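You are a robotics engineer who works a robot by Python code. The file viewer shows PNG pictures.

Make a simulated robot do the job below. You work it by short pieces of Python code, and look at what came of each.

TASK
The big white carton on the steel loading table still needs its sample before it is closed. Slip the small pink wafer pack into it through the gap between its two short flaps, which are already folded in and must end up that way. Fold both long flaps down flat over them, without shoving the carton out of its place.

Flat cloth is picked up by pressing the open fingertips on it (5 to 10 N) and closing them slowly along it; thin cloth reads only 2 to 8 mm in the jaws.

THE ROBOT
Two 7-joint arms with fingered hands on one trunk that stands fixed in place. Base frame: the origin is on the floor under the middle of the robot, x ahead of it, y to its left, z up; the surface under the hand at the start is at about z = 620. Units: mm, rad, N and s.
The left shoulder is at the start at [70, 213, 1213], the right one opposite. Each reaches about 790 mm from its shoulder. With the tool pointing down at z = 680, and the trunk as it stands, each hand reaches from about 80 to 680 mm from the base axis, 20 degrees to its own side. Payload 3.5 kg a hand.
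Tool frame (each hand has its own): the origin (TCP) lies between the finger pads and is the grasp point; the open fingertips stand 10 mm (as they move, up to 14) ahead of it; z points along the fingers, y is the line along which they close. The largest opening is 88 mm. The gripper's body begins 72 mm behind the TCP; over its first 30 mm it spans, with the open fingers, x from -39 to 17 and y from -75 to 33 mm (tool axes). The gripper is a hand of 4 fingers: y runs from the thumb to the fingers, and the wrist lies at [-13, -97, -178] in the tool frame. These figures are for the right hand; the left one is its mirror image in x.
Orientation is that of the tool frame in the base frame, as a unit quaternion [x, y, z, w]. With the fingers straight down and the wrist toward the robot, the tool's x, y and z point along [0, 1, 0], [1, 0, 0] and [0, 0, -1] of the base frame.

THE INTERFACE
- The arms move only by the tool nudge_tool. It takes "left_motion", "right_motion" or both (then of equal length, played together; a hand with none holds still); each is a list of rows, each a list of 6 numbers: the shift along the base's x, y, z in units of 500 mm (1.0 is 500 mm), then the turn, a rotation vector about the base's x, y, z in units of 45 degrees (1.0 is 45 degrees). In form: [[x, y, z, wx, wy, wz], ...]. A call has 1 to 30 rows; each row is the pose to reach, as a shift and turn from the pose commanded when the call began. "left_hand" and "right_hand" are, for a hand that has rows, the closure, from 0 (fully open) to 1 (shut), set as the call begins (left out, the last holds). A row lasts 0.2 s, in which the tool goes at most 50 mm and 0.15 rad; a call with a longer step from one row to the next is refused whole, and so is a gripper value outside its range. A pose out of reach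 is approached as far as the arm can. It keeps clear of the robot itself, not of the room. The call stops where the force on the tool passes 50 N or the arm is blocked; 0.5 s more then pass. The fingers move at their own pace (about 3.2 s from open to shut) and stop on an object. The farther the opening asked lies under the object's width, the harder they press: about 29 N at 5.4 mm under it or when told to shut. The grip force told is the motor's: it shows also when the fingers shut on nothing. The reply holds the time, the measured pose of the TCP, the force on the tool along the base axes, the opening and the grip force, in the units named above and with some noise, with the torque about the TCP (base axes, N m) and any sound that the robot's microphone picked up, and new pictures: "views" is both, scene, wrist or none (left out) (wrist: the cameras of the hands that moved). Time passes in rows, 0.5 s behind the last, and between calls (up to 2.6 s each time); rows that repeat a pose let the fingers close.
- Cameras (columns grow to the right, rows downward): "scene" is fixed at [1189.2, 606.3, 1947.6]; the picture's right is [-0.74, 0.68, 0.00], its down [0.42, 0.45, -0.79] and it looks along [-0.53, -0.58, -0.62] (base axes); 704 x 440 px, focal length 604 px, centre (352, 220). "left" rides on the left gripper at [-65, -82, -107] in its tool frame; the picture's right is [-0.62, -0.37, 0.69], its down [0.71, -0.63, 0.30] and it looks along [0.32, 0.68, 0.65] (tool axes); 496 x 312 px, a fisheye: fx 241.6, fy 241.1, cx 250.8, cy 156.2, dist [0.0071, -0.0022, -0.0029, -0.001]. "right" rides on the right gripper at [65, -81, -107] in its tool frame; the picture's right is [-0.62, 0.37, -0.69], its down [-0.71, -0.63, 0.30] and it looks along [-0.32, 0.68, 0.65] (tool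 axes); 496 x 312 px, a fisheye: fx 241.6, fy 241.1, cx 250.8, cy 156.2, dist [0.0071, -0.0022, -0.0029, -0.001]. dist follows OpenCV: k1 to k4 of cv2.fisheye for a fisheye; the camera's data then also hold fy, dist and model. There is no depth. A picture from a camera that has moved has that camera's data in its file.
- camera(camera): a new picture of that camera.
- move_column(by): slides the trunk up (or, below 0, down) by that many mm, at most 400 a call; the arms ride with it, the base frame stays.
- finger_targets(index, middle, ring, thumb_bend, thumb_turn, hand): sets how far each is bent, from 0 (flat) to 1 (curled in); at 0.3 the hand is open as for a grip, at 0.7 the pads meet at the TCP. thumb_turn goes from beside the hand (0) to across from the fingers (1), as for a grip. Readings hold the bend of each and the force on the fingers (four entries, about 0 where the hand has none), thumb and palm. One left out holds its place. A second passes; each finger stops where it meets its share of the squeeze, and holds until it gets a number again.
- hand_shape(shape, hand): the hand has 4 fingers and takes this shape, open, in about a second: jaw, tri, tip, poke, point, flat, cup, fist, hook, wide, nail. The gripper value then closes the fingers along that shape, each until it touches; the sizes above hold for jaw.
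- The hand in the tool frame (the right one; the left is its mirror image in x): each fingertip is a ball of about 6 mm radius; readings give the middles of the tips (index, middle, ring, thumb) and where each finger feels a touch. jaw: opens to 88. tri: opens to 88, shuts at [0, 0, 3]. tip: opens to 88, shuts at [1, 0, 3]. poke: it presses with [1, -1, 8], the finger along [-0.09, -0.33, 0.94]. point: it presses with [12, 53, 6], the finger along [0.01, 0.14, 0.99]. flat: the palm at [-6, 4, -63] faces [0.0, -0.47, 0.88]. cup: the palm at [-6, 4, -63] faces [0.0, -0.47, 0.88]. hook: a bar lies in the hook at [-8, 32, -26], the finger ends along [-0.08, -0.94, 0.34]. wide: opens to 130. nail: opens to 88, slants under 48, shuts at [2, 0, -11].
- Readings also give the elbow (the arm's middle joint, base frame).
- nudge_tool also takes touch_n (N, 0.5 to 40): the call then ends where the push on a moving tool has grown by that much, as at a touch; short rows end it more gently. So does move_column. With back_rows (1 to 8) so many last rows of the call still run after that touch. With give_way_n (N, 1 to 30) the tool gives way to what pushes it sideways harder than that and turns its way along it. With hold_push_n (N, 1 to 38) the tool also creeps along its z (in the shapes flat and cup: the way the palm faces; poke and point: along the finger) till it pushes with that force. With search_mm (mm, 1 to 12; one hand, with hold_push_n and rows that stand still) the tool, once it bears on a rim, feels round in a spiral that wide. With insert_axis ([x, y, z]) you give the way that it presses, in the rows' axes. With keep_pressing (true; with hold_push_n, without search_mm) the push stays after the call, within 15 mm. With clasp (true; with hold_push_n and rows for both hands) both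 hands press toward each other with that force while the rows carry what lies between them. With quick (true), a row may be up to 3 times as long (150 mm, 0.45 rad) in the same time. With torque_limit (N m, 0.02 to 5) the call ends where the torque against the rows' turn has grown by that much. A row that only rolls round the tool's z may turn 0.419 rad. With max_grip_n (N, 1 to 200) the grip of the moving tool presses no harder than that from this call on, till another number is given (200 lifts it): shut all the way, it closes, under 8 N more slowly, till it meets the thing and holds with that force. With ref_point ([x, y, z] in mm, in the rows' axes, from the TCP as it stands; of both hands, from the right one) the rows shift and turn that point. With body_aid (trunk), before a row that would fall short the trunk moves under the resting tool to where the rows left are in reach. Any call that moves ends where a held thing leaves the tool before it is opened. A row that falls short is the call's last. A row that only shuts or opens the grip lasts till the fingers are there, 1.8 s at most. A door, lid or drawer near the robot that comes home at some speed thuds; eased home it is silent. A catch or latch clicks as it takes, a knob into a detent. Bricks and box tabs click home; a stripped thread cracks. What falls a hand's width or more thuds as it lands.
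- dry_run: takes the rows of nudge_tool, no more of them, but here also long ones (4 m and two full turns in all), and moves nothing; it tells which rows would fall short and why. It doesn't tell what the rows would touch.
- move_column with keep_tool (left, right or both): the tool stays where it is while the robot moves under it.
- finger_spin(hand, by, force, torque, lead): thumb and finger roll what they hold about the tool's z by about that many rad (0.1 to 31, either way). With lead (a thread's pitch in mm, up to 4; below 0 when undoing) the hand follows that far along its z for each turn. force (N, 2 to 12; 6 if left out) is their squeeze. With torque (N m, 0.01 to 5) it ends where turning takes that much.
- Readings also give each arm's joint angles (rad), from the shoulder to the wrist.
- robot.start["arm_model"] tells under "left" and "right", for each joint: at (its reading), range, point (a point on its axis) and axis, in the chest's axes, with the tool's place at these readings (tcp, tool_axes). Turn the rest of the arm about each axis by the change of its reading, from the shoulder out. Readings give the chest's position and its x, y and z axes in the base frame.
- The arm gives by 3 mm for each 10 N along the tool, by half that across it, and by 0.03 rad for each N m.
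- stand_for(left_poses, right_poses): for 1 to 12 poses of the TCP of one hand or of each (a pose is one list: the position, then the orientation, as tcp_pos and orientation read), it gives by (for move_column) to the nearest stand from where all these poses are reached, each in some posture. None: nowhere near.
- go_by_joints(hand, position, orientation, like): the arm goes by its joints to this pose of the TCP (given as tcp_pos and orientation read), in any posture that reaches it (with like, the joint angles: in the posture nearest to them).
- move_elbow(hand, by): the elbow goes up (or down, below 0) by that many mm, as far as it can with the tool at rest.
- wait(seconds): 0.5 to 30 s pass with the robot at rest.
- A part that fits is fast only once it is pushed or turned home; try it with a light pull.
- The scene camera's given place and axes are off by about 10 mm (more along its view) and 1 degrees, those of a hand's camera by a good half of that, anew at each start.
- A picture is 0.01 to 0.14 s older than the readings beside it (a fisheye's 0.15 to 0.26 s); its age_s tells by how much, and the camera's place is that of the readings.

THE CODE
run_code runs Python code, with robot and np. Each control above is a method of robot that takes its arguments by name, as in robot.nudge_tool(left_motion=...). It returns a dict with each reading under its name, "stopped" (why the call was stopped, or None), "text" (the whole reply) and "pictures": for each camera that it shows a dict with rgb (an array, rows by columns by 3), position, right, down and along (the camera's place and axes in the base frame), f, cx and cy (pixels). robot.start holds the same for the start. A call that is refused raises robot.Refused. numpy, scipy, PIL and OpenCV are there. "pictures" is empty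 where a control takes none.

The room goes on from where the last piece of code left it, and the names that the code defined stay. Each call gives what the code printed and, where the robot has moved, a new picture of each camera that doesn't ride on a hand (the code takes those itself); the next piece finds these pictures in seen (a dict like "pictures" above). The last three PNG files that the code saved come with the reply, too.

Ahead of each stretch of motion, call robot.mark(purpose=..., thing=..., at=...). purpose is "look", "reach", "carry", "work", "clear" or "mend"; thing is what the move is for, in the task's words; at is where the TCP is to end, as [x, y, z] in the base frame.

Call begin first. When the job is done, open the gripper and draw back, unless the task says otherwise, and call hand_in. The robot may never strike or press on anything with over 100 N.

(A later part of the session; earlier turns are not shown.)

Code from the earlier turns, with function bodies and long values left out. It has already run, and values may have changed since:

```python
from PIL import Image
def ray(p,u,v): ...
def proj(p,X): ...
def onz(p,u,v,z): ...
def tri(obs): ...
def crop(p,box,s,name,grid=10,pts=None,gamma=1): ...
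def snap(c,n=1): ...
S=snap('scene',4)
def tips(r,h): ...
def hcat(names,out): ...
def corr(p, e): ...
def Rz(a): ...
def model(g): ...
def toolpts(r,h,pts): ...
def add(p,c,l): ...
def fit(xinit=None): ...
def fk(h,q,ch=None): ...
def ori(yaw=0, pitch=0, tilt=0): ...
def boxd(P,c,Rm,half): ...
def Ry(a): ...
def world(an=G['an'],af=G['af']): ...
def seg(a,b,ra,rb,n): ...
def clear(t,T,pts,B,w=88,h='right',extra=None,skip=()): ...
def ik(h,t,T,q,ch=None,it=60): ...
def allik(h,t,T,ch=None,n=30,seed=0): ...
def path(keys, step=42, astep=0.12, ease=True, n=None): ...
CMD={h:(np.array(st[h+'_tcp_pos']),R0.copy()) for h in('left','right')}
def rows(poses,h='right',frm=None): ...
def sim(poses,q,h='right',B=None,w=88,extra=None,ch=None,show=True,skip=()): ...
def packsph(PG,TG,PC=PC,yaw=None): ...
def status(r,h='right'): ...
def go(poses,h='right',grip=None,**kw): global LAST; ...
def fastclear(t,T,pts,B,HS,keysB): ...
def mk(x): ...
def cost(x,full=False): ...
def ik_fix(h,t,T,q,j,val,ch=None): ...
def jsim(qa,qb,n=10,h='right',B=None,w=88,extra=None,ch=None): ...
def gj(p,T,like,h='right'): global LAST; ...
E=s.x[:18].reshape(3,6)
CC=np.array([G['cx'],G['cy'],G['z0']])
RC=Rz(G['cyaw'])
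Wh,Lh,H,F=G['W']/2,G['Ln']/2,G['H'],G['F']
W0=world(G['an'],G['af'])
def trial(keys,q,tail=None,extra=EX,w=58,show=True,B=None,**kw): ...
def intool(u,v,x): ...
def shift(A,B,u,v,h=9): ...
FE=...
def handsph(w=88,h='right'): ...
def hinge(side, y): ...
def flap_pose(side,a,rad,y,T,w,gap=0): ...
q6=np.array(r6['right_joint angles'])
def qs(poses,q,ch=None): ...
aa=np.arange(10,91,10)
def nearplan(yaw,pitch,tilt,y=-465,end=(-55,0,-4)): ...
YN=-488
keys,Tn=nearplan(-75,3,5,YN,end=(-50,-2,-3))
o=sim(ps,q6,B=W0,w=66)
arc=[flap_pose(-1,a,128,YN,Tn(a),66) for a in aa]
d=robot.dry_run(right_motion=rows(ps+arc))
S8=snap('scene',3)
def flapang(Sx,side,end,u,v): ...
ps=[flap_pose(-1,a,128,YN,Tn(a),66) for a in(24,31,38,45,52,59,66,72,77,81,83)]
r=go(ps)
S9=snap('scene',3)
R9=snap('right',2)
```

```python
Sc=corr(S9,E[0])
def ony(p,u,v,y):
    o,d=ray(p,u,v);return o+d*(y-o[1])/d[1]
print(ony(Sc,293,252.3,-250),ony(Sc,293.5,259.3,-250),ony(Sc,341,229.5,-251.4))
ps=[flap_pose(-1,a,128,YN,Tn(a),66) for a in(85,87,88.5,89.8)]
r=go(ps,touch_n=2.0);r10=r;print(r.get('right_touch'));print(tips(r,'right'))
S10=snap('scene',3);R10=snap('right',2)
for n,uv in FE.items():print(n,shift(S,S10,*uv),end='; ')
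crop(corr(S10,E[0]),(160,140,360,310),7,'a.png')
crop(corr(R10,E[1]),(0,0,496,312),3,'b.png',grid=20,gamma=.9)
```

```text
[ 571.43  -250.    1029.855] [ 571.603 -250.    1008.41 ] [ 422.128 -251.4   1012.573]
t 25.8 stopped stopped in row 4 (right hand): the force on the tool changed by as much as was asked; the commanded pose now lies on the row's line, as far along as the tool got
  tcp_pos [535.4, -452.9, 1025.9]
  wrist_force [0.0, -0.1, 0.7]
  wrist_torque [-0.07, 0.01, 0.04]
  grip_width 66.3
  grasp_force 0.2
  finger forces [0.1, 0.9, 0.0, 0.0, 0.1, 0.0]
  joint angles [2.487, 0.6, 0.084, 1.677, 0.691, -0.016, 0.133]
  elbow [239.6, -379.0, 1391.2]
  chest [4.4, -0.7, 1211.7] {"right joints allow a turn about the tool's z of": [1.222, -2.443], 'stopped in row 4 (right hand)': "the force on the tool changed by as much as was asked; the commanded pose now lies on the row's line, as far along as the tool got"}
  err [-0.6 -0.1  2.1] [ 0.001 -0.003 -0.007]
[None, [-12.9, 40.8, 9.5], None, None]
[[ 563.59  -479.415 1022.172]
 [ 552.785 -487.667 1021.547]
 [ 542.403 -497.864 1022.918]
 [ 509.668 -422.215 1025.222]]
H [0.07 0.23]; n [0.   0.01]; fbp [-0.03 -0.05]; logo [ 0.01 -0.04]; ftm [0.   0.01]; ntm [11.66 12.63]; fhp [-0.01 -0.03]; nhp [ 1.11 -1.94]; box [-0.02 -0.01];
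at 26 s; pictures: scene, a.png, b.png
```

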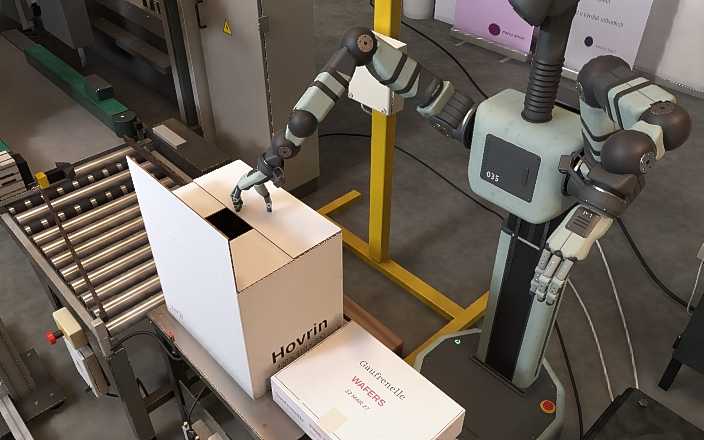

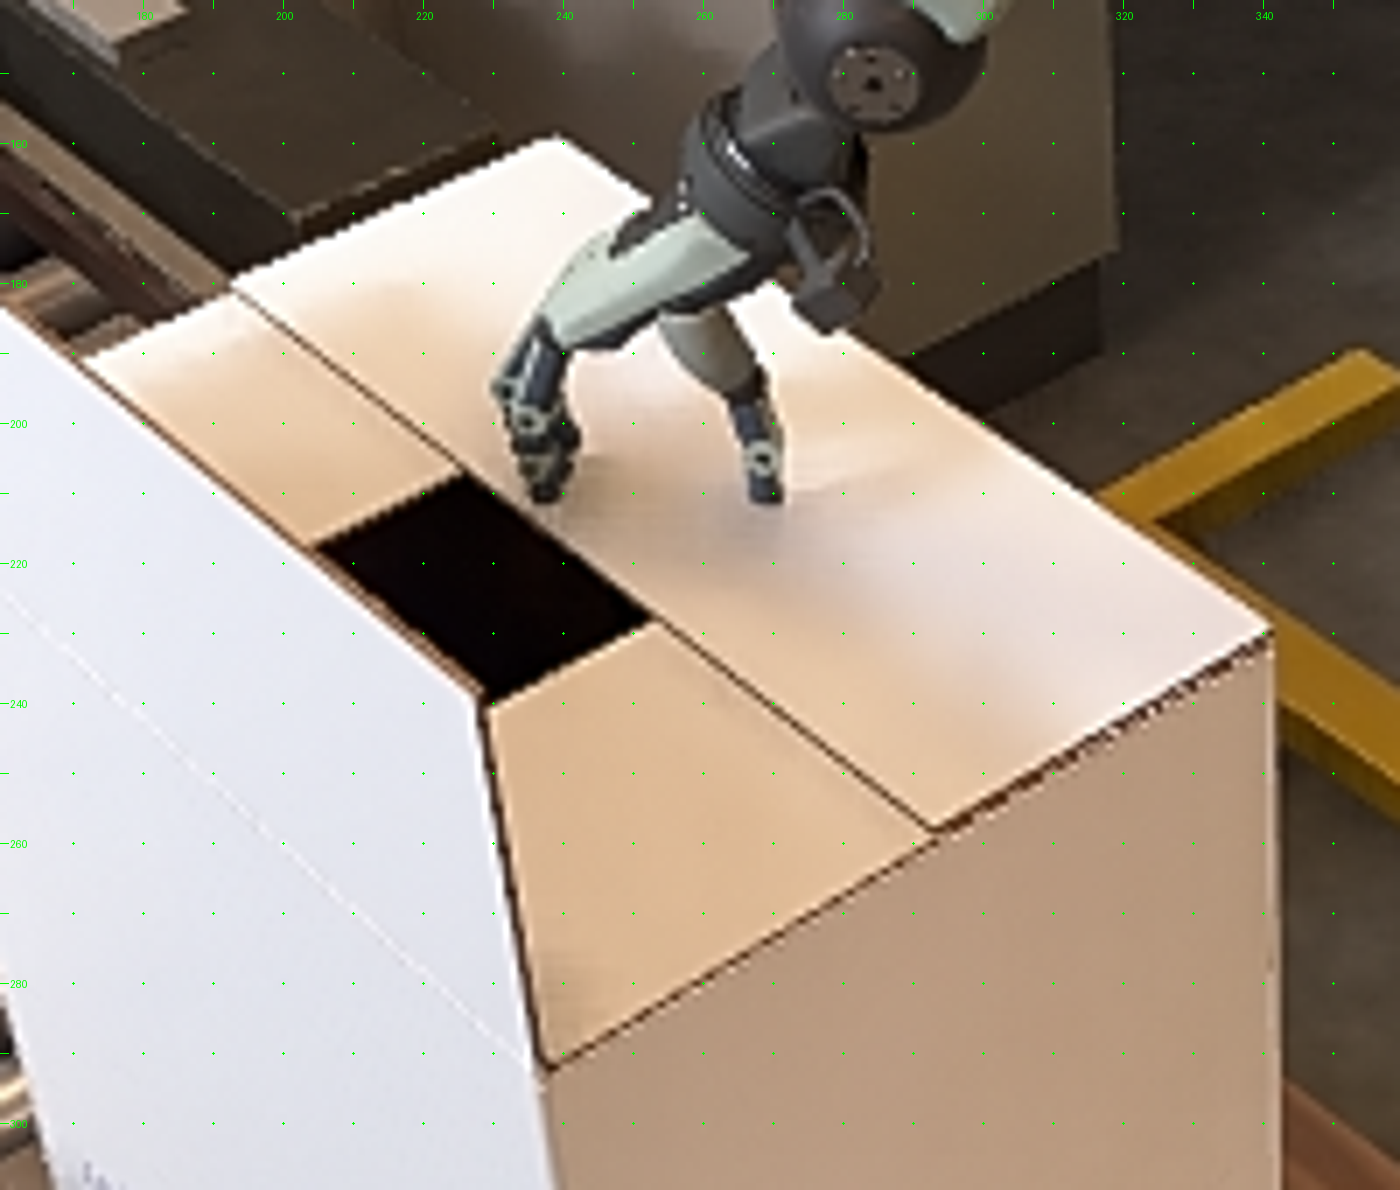

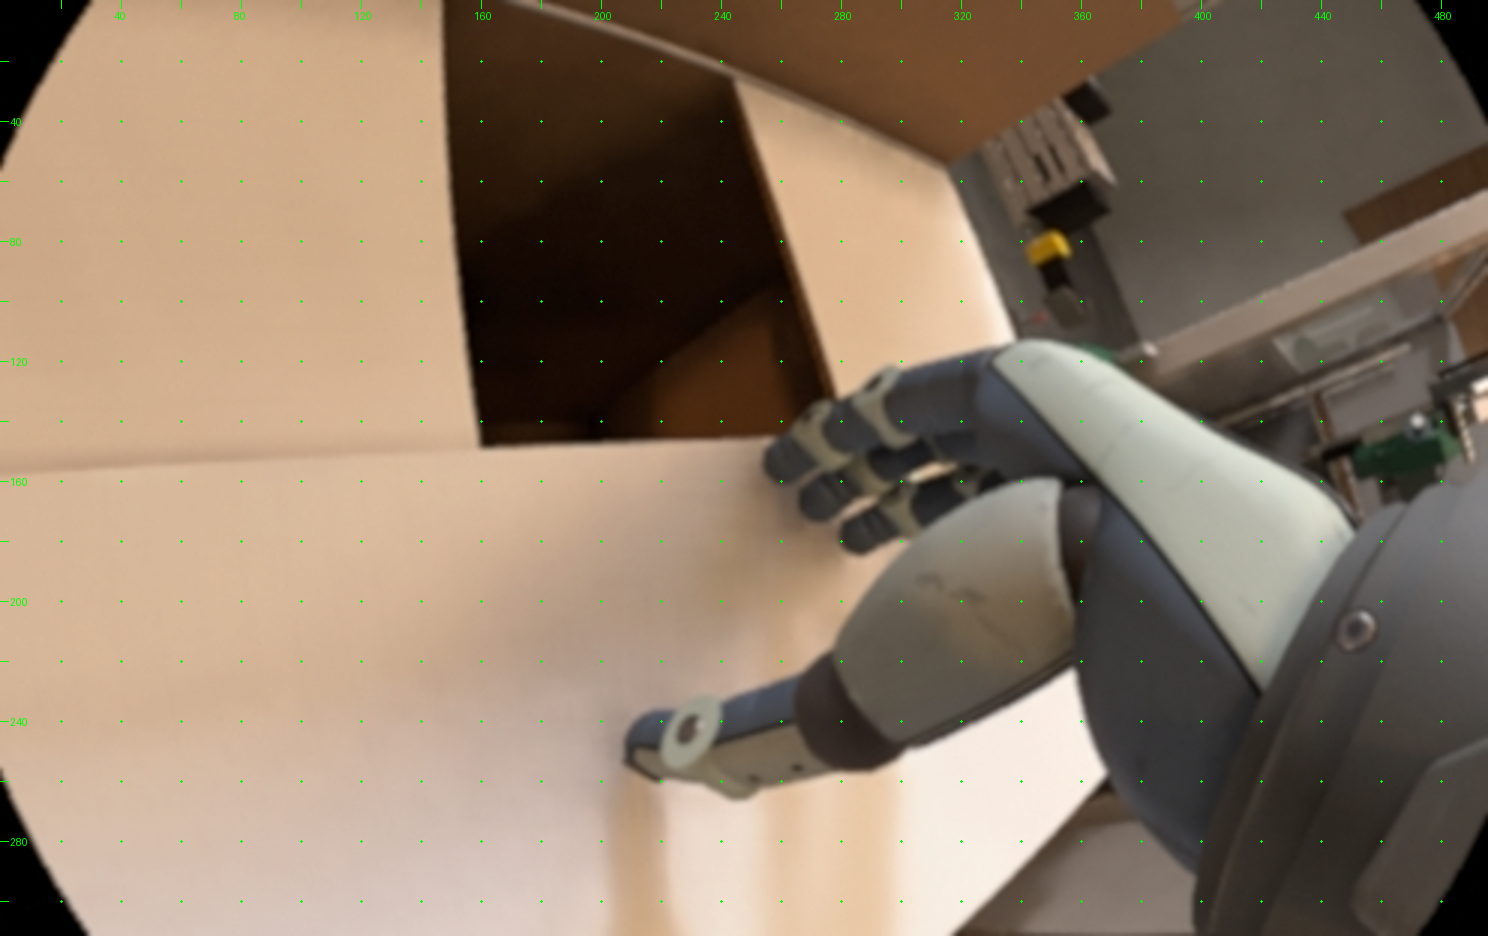

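```python
HZ=1012.5
q10=np.array(r10['right_joint angles']);YF=-440
Tf=lambda a:ori(np.interp(a,[0,90],[-20,-30]),np.interp(a,[0,50,90],[9,-2,-4]),-4)
W1=world(np.pi/2,0)
pre=flap_pose(1,0,126,YF,Tf(0),88,gap=24)
p0,T0=CMD['right']
keys=[CMD['right'],(p0+[20,5,70],ori(-44,1,-3)),(np.array([630,-430,1170.]),ori(-30,10,-4)),(pre[0]+[-12,0,56],ori(-22,13,-4)),pre]
ps=path(keys,step=36);o=sim(ps,q10,B=W1,w=88)
af=np.arange(0,91,10);arcf=[flap_pose(1,a,126,YF,Tf(a),88,gap=np.interp(a,[0,25],[14,0])) for a in af]
o2=sim(arcf,o[-1][0],B=[world(np.pi/2,np.radians(a)) for a in af],w=88)
d=robot.dry_run(right_motion=rows(ps+arcf));print(d['text'])
```

```text
0 [ 538. -452. 1044.] [ 2.51  0.59  0.08  1.66  0.69 -0.05  0.1 ] e0.000 elb [ 238. -375. 1396.] fing-fn:22 thumb-fn:26 palm-fn:87
1 [ 547. -450. 1076.] [ 2.57  0.57  0.08  1.63  0.69 -0.1   0.04] e0.000 elb [ 230. -369. 1408.] fing-fn:55 thumb-fn:57 palm-fn:120
2 [ 561. -447. 1106.] [ 2.61  0.54  0.09  1.59  0.68 -0.14 -0.03] e0.000 elb [ 224. -363. 1416.] thumb-fn:85 fing-fn:87 palm-ff:144
3 [ 580. -442. 1132.] [ 2.62  0.52  0.1   1.54  0.64 -0.16 -0.1 ] e0.000 elb [ 223. -358. 1421.] fing-ff:100 thumb-fn:109 palm-ff:132
4 [ 604. -436. 1154.] [ 2.61  0.51  0.11  1.47  0.59 -0.17 -0.17] e0.000 elb [ 227. -354. 1421.] fing-ff:74 palm-ff:121 thumb-fn:129
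5 [ 632. -429. 1171.] [ 2.56  0.49  0.13  1.37  0.53 -0.21 -0.23] e0.000 elb [ 239. -348. 1416.] fing-ff:47 palm-ff:110 thumb-ff:133
6 [ 663. -422. 1181.] [ 2.47  0.46  0.16  1.21  0.47 -0.27 -0.27] e0.000 elb [ 259. -339. 1404.] fing-ff:25 palm-ff:97 thumb-ff:103
7 [ 695. -415. 1188.] [ 2.36  0.41  0.18  1.03  0.42 -0.35 -0.29] e0.000 elb [ 282. -327. 1386.] fing-ff:26 thumb-ff:73 palm-ff:89
8 [ 718. -413. 1176.] [ 2.23  0.39  0.2   0.84  0.36 -0.45 -0.32] e0.000 elb [ 305. -320. 1359.] fing-ff:25 thumb-ff:50 palm-ff:71
9 [ 722. -413. 1149.] [ 2.16  0.39  0.2   0.79  0.34 -0.47 -0.32] e0.000 elb [ 314. -320. 1343.] fing-ff:14 palm-ff:44 thumb-ff:45
10 [ 722. -413. 1135.] [ 2.13  0.39  0.21  0.78  0.33 -0.47 -0.32] e0.001 elb [ 318. -321. 1335.] fing-ff:5 palm-ff:29 thumb-ff:39
0 [ 712. -413. 1135.] [ 2.19  0.42  0.21  0.88  0.34 -0.43 -0.32] e0.000 elb [ 309. -327. 1347.] fing-ff:-3 palm-ff:31 thumb-ff:49
1 [ 685. -412. 1138.] [ 2.3   0.45  0.19  1.04  0.39 -0.39 -0.32] e0.000 elb [ 289. -336. 1370.] fing-ff:-1 palm-ff:36 thumb-ff:51
2 [ 657. -412. 1136.] [ 2.39  0.48  0.17  1.18  0.44 -0.36 -0.31] e0.000 elb [ 271. -344. 1387.] fing-ff:0 palm-ff:40 thumb-ff:53
3 [ 634. -411. 1130.] [ 2.45  0.5   0.16  1.29  0.47 -0.34 -0.3 ] e0.000 elb [ 258. -351. 1396.] fing-ff:0 palm-ff:44 thumb-ff:53
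4 [ 615. -411. 1120.] [ 2.49  0.52  0.15  1.37  0.5  -0.33 -0.29] e0.000 elb [ 249. -356. 1401.] fing-ff:1 palm-ff:48 thumb-ff:53
5 [ 598. -410. 1107.] [ 2.51  0.54  0.14  1.43  0.52 -0.32 -0.27] e0.000 elb [ 243. -361. 1403.] fing-ff:1 palm-ff:52 thumb-ff:52
6 [ 584. -409. 1090.] [ 2.53  0.56  0.13  1.51  0.52 -0.25 -0.25] e0.000 elb [ 238. -368. 1402.] fing-ff:2 thumb-ff:51 palm-ff:56
7 [ 574. -409. 1070.] [ 2.52  0.59  0.12  1.57  0.52 -0.2  -0.22] e0.000 elb [ 237. -373. 1398.] fing-ff:3 thumb-ff:51 palm-ff:61
8 [ 567. -408. 1049.] [ 2.5   0.6   0.12  1.6   0.52 -0.14 -0.19] e0.000 elb [ 240. -377. 1392.] fing-ff:3 thumb-fn:34 palm-ff:65
9 [ 564. -407. 1028.] [ 2.45  0.61  0.13  1.62  0.51 -0.1  -0.17] e0.000 elb [ 247. -379. 1383.] fing-ff:3 thumb-fn:13 palm-fn:70
every row is in reach
right fingertips at the last pose, as now bent (base frame): [[601.0, -422.0, 1023.0], [594.0, -434.0, 1022.0], [587.0, -446.0, 1024.0], [530.0, -387.0, 1029.0]]
at 26 s; pictures: scene
```

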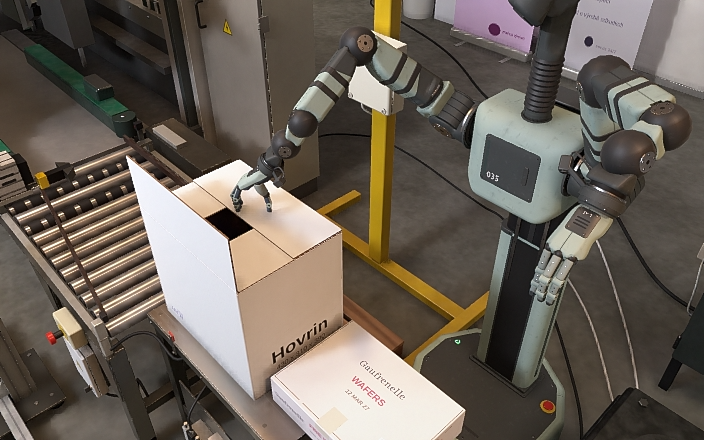

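```python
pre=flap_pose(1,0,126,YF,Tf(0),88,gap=28)
keys=[CMD['right'],(p0+[20,5,70],ori(-44,1,-3)),(np.array([630,-430,1170.]),ori(-30,10,-4)),(pre[0]+[-12,0,56],ori(-22,13,-4)),pre]
ps=path(keys,step=36);o=sim(ps,q10,B=W1,w=88,show=False);print([a[2] for a in o])
d=robot.dry_run(right_motion=rows(ps+arcf));print(d['text'])
if d['text'].startswith('every'):
    robot.mark(purpose='reach',thing='far long flap of the carton',at=list(map(float,ps[-1][0])))
    r=go(ps,grip=0);r11=r;print(tips(r,'right'))
    S11=snap('scene',3);R11=snap('right',2)
    for n,uv in FE.items():print(n,shift(S,S11,*uv),end='; ')
    crop(corr(S11,E[0]),(110,100,370,310),5,'a.png')
    crop(corr(R11,E[1]),(0,0,496,312),2,'b.png',grid=0,gamma=.9)
```

```text
[22, 55, 86, 99, 73, 45, 24, 26, 28, 17, 8]
every row is in reach
right fingertips at the last pose, as now bent (base frame): [[601.0, -422.0, 1023.0], [594.0, -434.0, 1022.0], [587.0, -446.0, 1024.0], [530.0, -387.0, 1029.0]]
t 29.1 stopped None
  tcp_pos [726.7, -413.6, 1134.5]
  wrist_force [-0.3, 0.2, 0.5]
  wrist_torque [0.0, -0.02, 0.0]
  grip_width 88.1
  grasp_force 0.1
  finger forces [0.0, 0.0, 0.0, 0.0, 0.2, 0.0]
  joint angles [2.135, 0.38, 0.182, 0.773, 0.316, -0.487, -0.295]
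  elbow [319.8, -318.1, 1335.8]
  chest [4.8, -0.5, 1212.5] {"right joints allow a turn about the tool's z of": [0.524, -0.524]}
  err [ 0.3 -0.6 -0. ] [-0.004  0.003 -0.   ]
[[ 774.29  -425.41  1139.839]
 [ 770.311 -438.301 1137.536]
 [ 765.451 -451.942 1141.467]
 [ 680.72  -396.818 1125.824]]
H [0.06 0.23]; n [0.   0.01]; fbp [-0.04 -0.06]; logo [ 0.   -0.05]; ftm [-0.    0.01]; ntm [-53.56 212.13]; fhp [ -3.37 -19.29]; nhp [ 1.35 -2.06]; box [-0.03  0.  ];
at 29 s; pictures: scene, a.png, b.png
```

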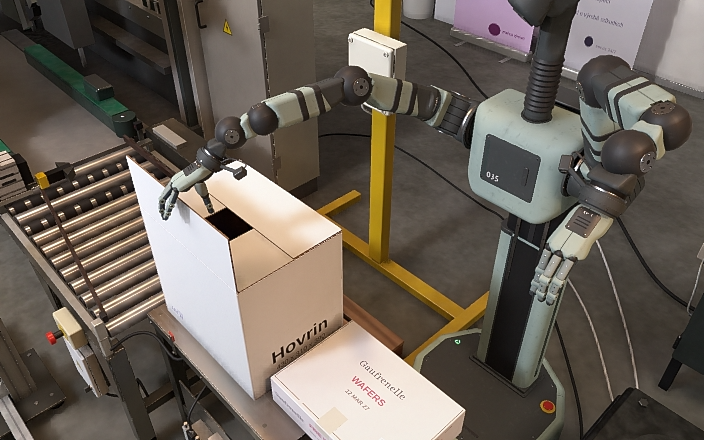

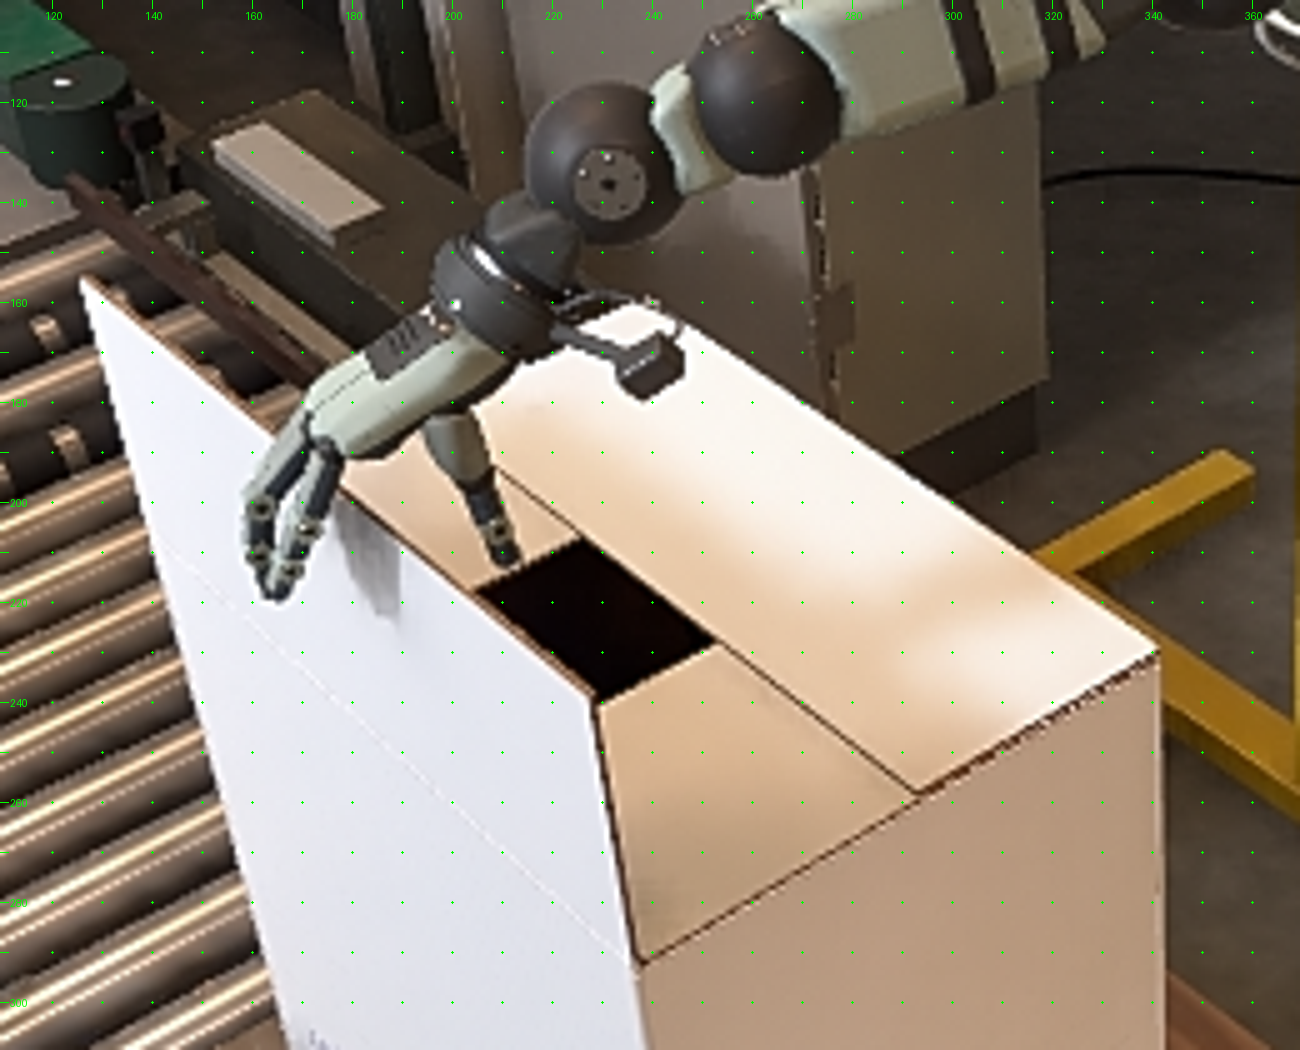

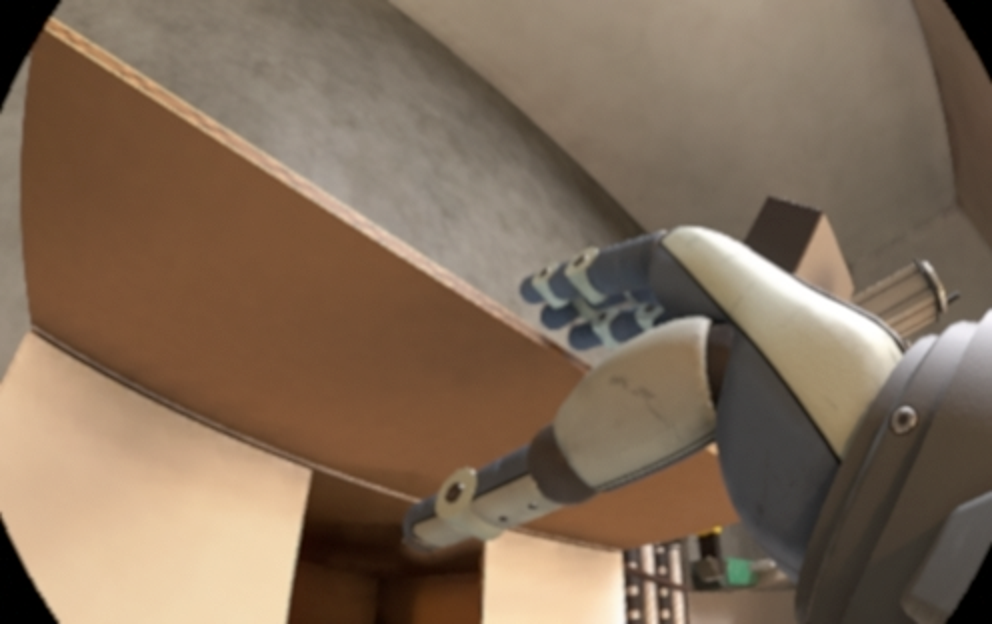

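```python
fp=lambda a:flap_pose(1,a,np.interp(a,[30,90],[126,122]),YF,Tf(a),88,gap=np.interp(a,[0,25,60],[14,0,-1]))
ps=[fp(a) for a in(-2,2,6,11,16,22,28,35,42,49,56,63,69,75,80,83,85)]
robot.mark(purpose='work',thing='far long flap of the carton',at=list(map(float,fp(90)[0])))
r=go(ps);r12=r;print(r.get('right_touch'));print(tips(r,'right'))
S12=snap('scene',3);R12=snap('right',2)
for n in('H','n','fbp','logo','box'):print(n,shift(S,S12,*FE[n]),end='; ')
crop(corr(S12,E[0]),(120,130,360,310),6,'a.png')
crop(corr(R12,E[1]),(0,0,496,312),2,'b.png',grid=0,gamma=.9)
```

```text
t 33.1 stopped None
  tcp_pos [568.9, -408.5, 1037.8]
  wrist_force [0.4, -0.6, -0.8]
  wrist_torque [-0.01, 0.01, -0.01]
  grip_width 86.6
  grasp_force 0.0
  finger forces [0.1, 0.0, 0.0, 0.0, 0.0, 0.1]
  joint angles [2.48, 0.592, 0.11, 1.62, 0.503, -0.12, -0.166]
  elbow [240.0, -373.9, 1388.1]
  chest [3.3, -0.8, 1213.1] {"right joints allow a turn about the tool's z of": [1.396, -1.745]}
  err [ 0.2 -0.8  0.3] [-0.002  0.    -0.002]
None
[[ 613.854 -428.058 1032.381]
 [ 607.156 -440.539 1031.296]
 [ 602.085 -453.633 1033.532]
 [ 525.737 -383.942 1040.018]]
H [0.05 0.17]; n [ 0.   -0.06]; fbp [-0.27 -0.43]; logo [ 0.05 -0.28]; box [-0.11 -0.04];
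at 33 s; pictures: scene, a.png, b.png
```

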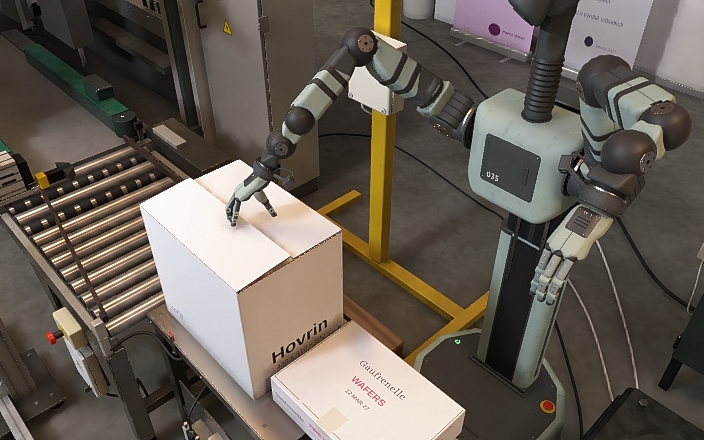

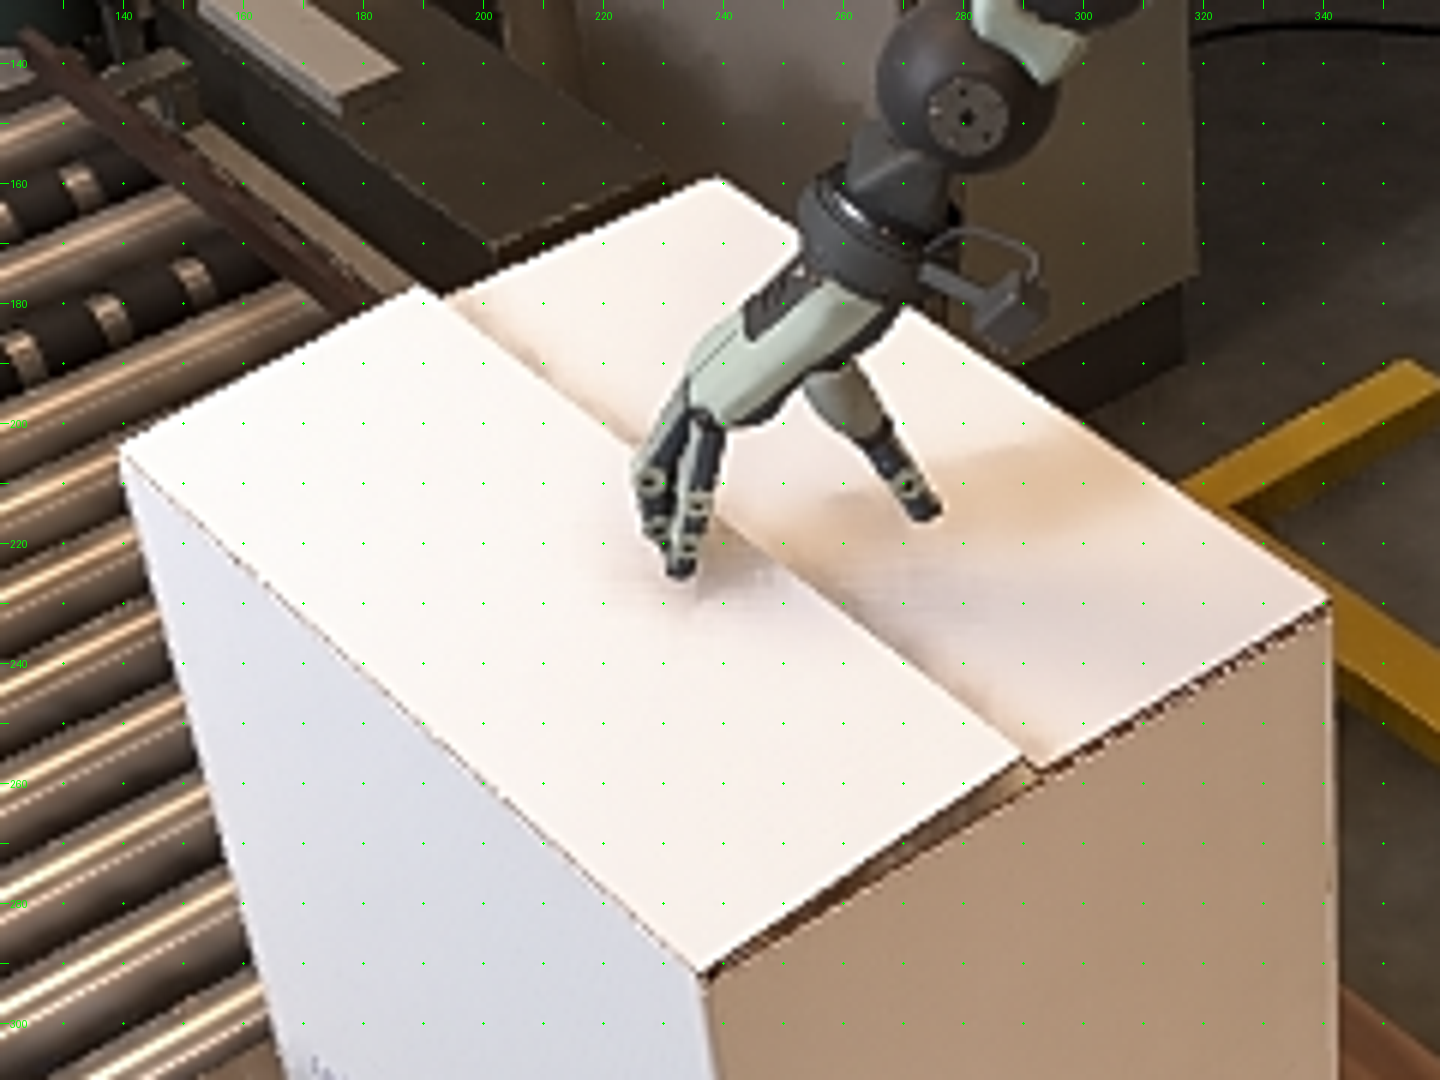

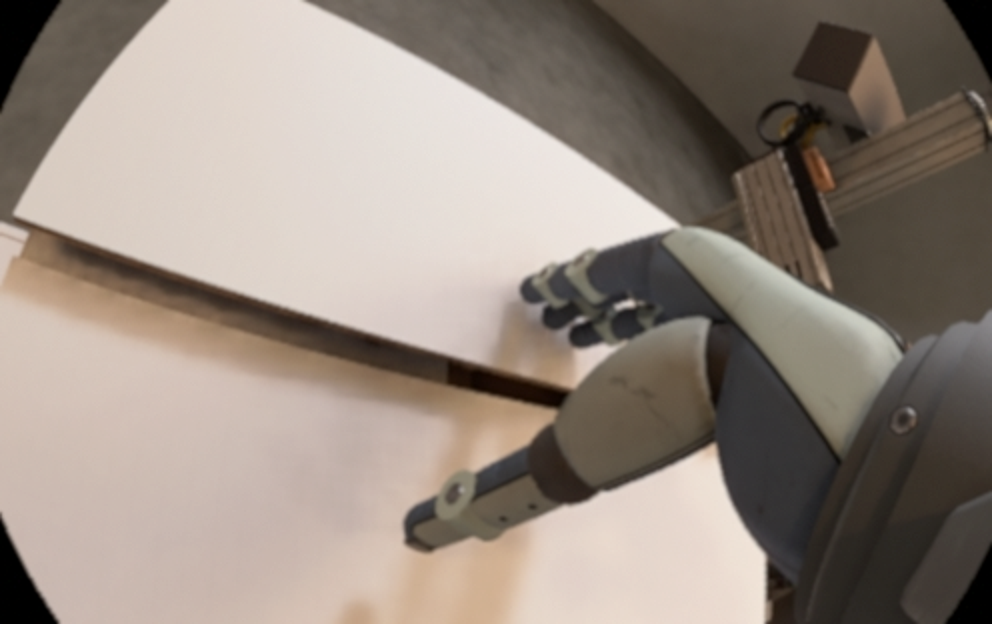

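```python
p,T=CMD['right']
ps=[(p+[-0.1*i,0,-d],T) for i,d in enumerate((4.5,7.5,9.5,11.3))]
r=go(ps,touch_n=2.0);r13=r;print(r.get('right_touch'));print(tips(r,'right'))
S13=snap('scene',3);R13=snap('right',2)
crop(corr(S13,E[0]),(120,130,360,310),6,'a.png',grid=0)
crop(corr(R13,E[1]),(0,0,496,312),2,'b.png',grid=0,gamma=.9)
```

```text
t 34.7 stopped stopped in row 4 (right hand): the force on the tool changed by as much as was asked; the commanded pose now lies on the row's line, as far along as the tool got
  tcp_pos [568.8, -406.8, 1027.1]
  wrist_force [0.7, 0.0, 0.1]
  wrist_torque [0.0, -0.02, 0.01]
  grip_width 88.0
  grasp_force 0.0
  finger forces [0.0, 0.6, 0.0, 0.0, 0.1, 0.0]
  joint angles [2.457, 0.595, 0.112, 1.623, 0.492, -0.098, -0.161]
  elbow [244.4, -373.9, 1385.1]
  chest [3.2, -0.8, 1213.1] {"right joints allow a turn about the tool's z of": [1.396, -1.745], 'heard': 'thud', 'stopped in row 4 (right hand)': "the force on the tool changed by as much as was asked; the commanded pose now lies on the row's line, as far along as the tool got"}
  err [0.4 0.9 0.9] [-0.002  0.    -0.002]
[None, [-12.9, 52.5, 9.8], None, None]
[[ 613.754 -426.358 1021.681]
 [ 608.064 -439.035 1020.153]
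 [ 601.985 -451.933 1022.832]
 [ 525.637 -382.242 1029.318]]
at 35 s; pictures: scene, a.png, b.png
```

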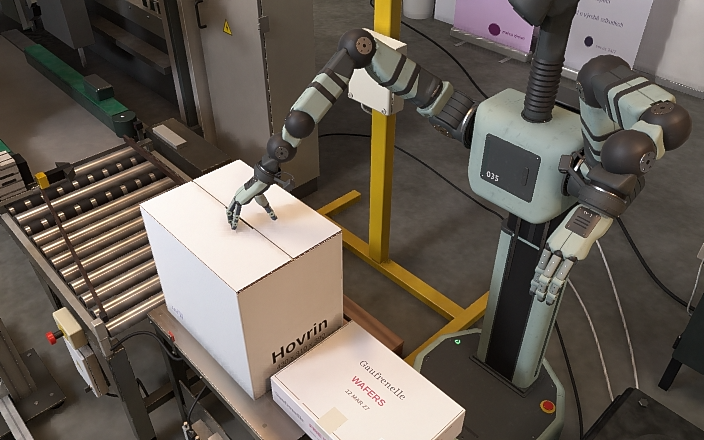

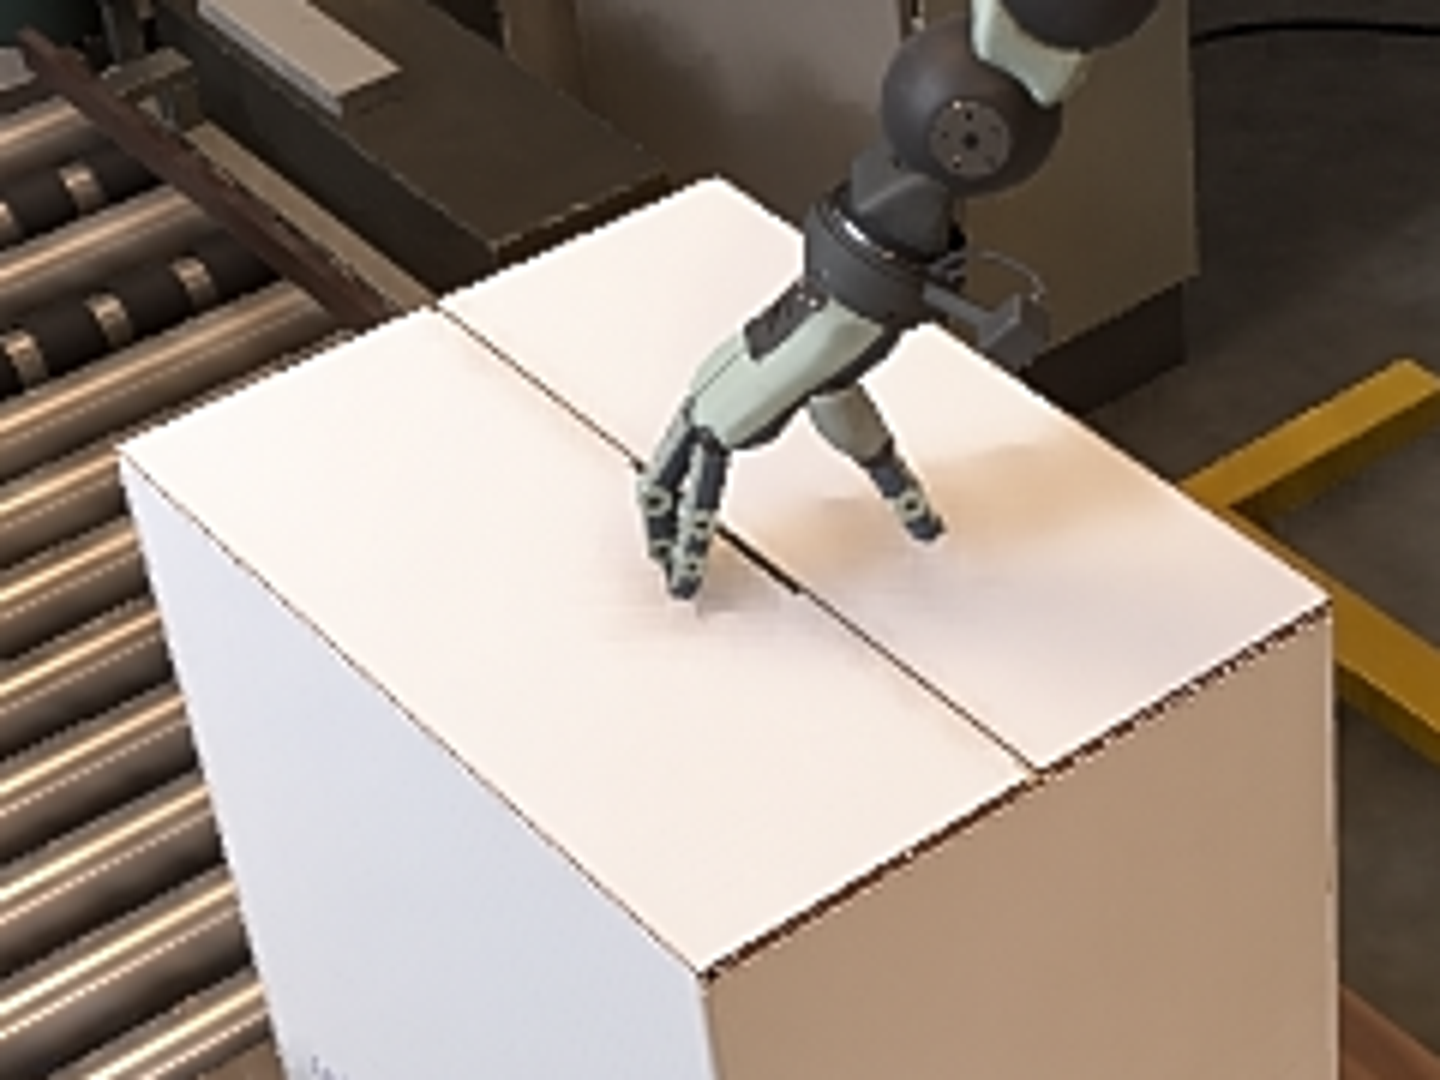

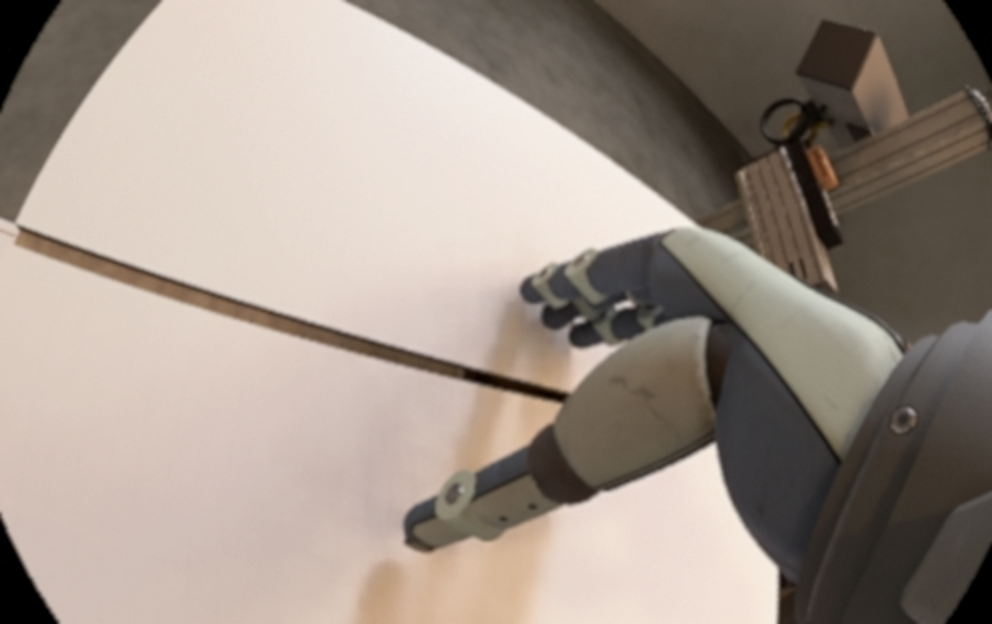

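```python
p,T=CMD['right']
end=(np.array([520,-395,1185.]),ori(-40,2,0))
ps=path([CMD['right'],(p+[-4,0,55],T),end],step=36);o=sim(ps,r13['right_joint angles'],B=world(np.pi/2,np.pi/2))
d=robot.dry_run(right_motion=rows(ps));print(d['text'])
if d['text'].startswith('every'):
    robot.mark(purpose='clear',thing='big white carton',at=list(map(float,end[0])))
    r=go(ps,grip=0);r14=r
    S14=snap('scene',4);R14=snap('right',2)
    for n in('H','n','fbp','logo','box'):print(n,shift(S,S14,*FE[n]),end='; ')
    print('\nseam',shift(S13,S14,292,259,6),shift(S13,S14,192,181,6))
    crop(corr(S14,E[0]),(120,130,360,310),6,'a.png',grid=0)
    crop(corr(R14,E[1]),(0,0,496,312),2,'b.png',grid=0,gamma=.9)
    Image.fromarray(np.clip(np.abs(S14['rgbf']-S['rgbf'])*4,0,255).astype(np.uint8)).resize((1408,880)).save('c.png')
```

```text
0 [ 568. -407. 1046.] [ 2.49  0.58  0.11  1.6   0.51 -0.15 -0.17] e0.000 elb [ 244. -373. 1392.] fing-ff:22 thumb-fn:31 palm-ff:89
1 [ 565. -407. 1082.] [ 2.57  0.56  0.11  1.6   0.55 -0.22 -0.18] e0.000 elb [ 230. -368. 1408.] fing-ff:57 thumb-fn:66 palm-ff:124
2 [ 557. -405. 1116.] [ 2.65  0.54  0.1   1.62  0.6  -0.27 -0.17] e0.000 elb [ 215. -361. 1425.] fing-ff:92 thumb-fn:100 palm-fn:159
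3 [ 543. -402. 1148.] [ 2.75  0.49  0.1   1.67  0.68 -0.28 -0.11] e0.000 elb [ 198. -349. 1443.] fing-ff:126 thumb-fn:130 palm-fn:192
4 [ 529. -398. 1172.] [ 2.82  0.44  0.11  1.72  0.75 -0.28 -0.05] e0.000 elb [ 183. -336. 1457.] fing-fn:152 thumb-fn:152 palm-fn:217
5 [ 520. -395. 1185.] [ 2.85  0.41  0.11  1.75  0.8  -0.28 -0.01] e0.000 elb [ 175. -328. 1465.] thumb-fn:164 fing-fn:166 palm-fn:231
every row is in reach
right fingertips at the last pose, as now bent (base frame): [[561.0, -423.0, 1186.0], [553.0, -435.0, 1185.0], [545.0, -446.0, 1188.0], [482.0, -364.0, 1183.0]]
t 36.4 stopped None
  tcp_pos [519.9, -395.4, 1187.1]
  wrist_force [-0.1, 1.2, 0.7]
  wrist_torque [0.06, 0.04, 0.01]
  grip_width 88.0
  grasp_force 0.0
  finger forces [0.1, 0.0, 0.0, 0.0, 0.0, 0.0]
  joint angles [2.873, 0.401, 0.096, 1.768, 0.782, -0.288, -0.007]
  elbow [172.9, -327.8, 1469.2]
  chest [3.2, -0.9, 1213.1] {"right joints allow a turn about the tool's z of": [1.222, -2.618]}
  err [-0.1 -0.4  2.1] [-0.001  0.001  0.001]
H [0.05 0.16]; n [ 0.   -0.09]; fbp [-0.33 -0.52]; logo [ 0.07 -0.34]; box [-0.16 -0.03]; 
seam [-0.   -0.02] [-0.01  0.02]
at 36 s; pictures: scene, a.png, b.png, c.png
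```

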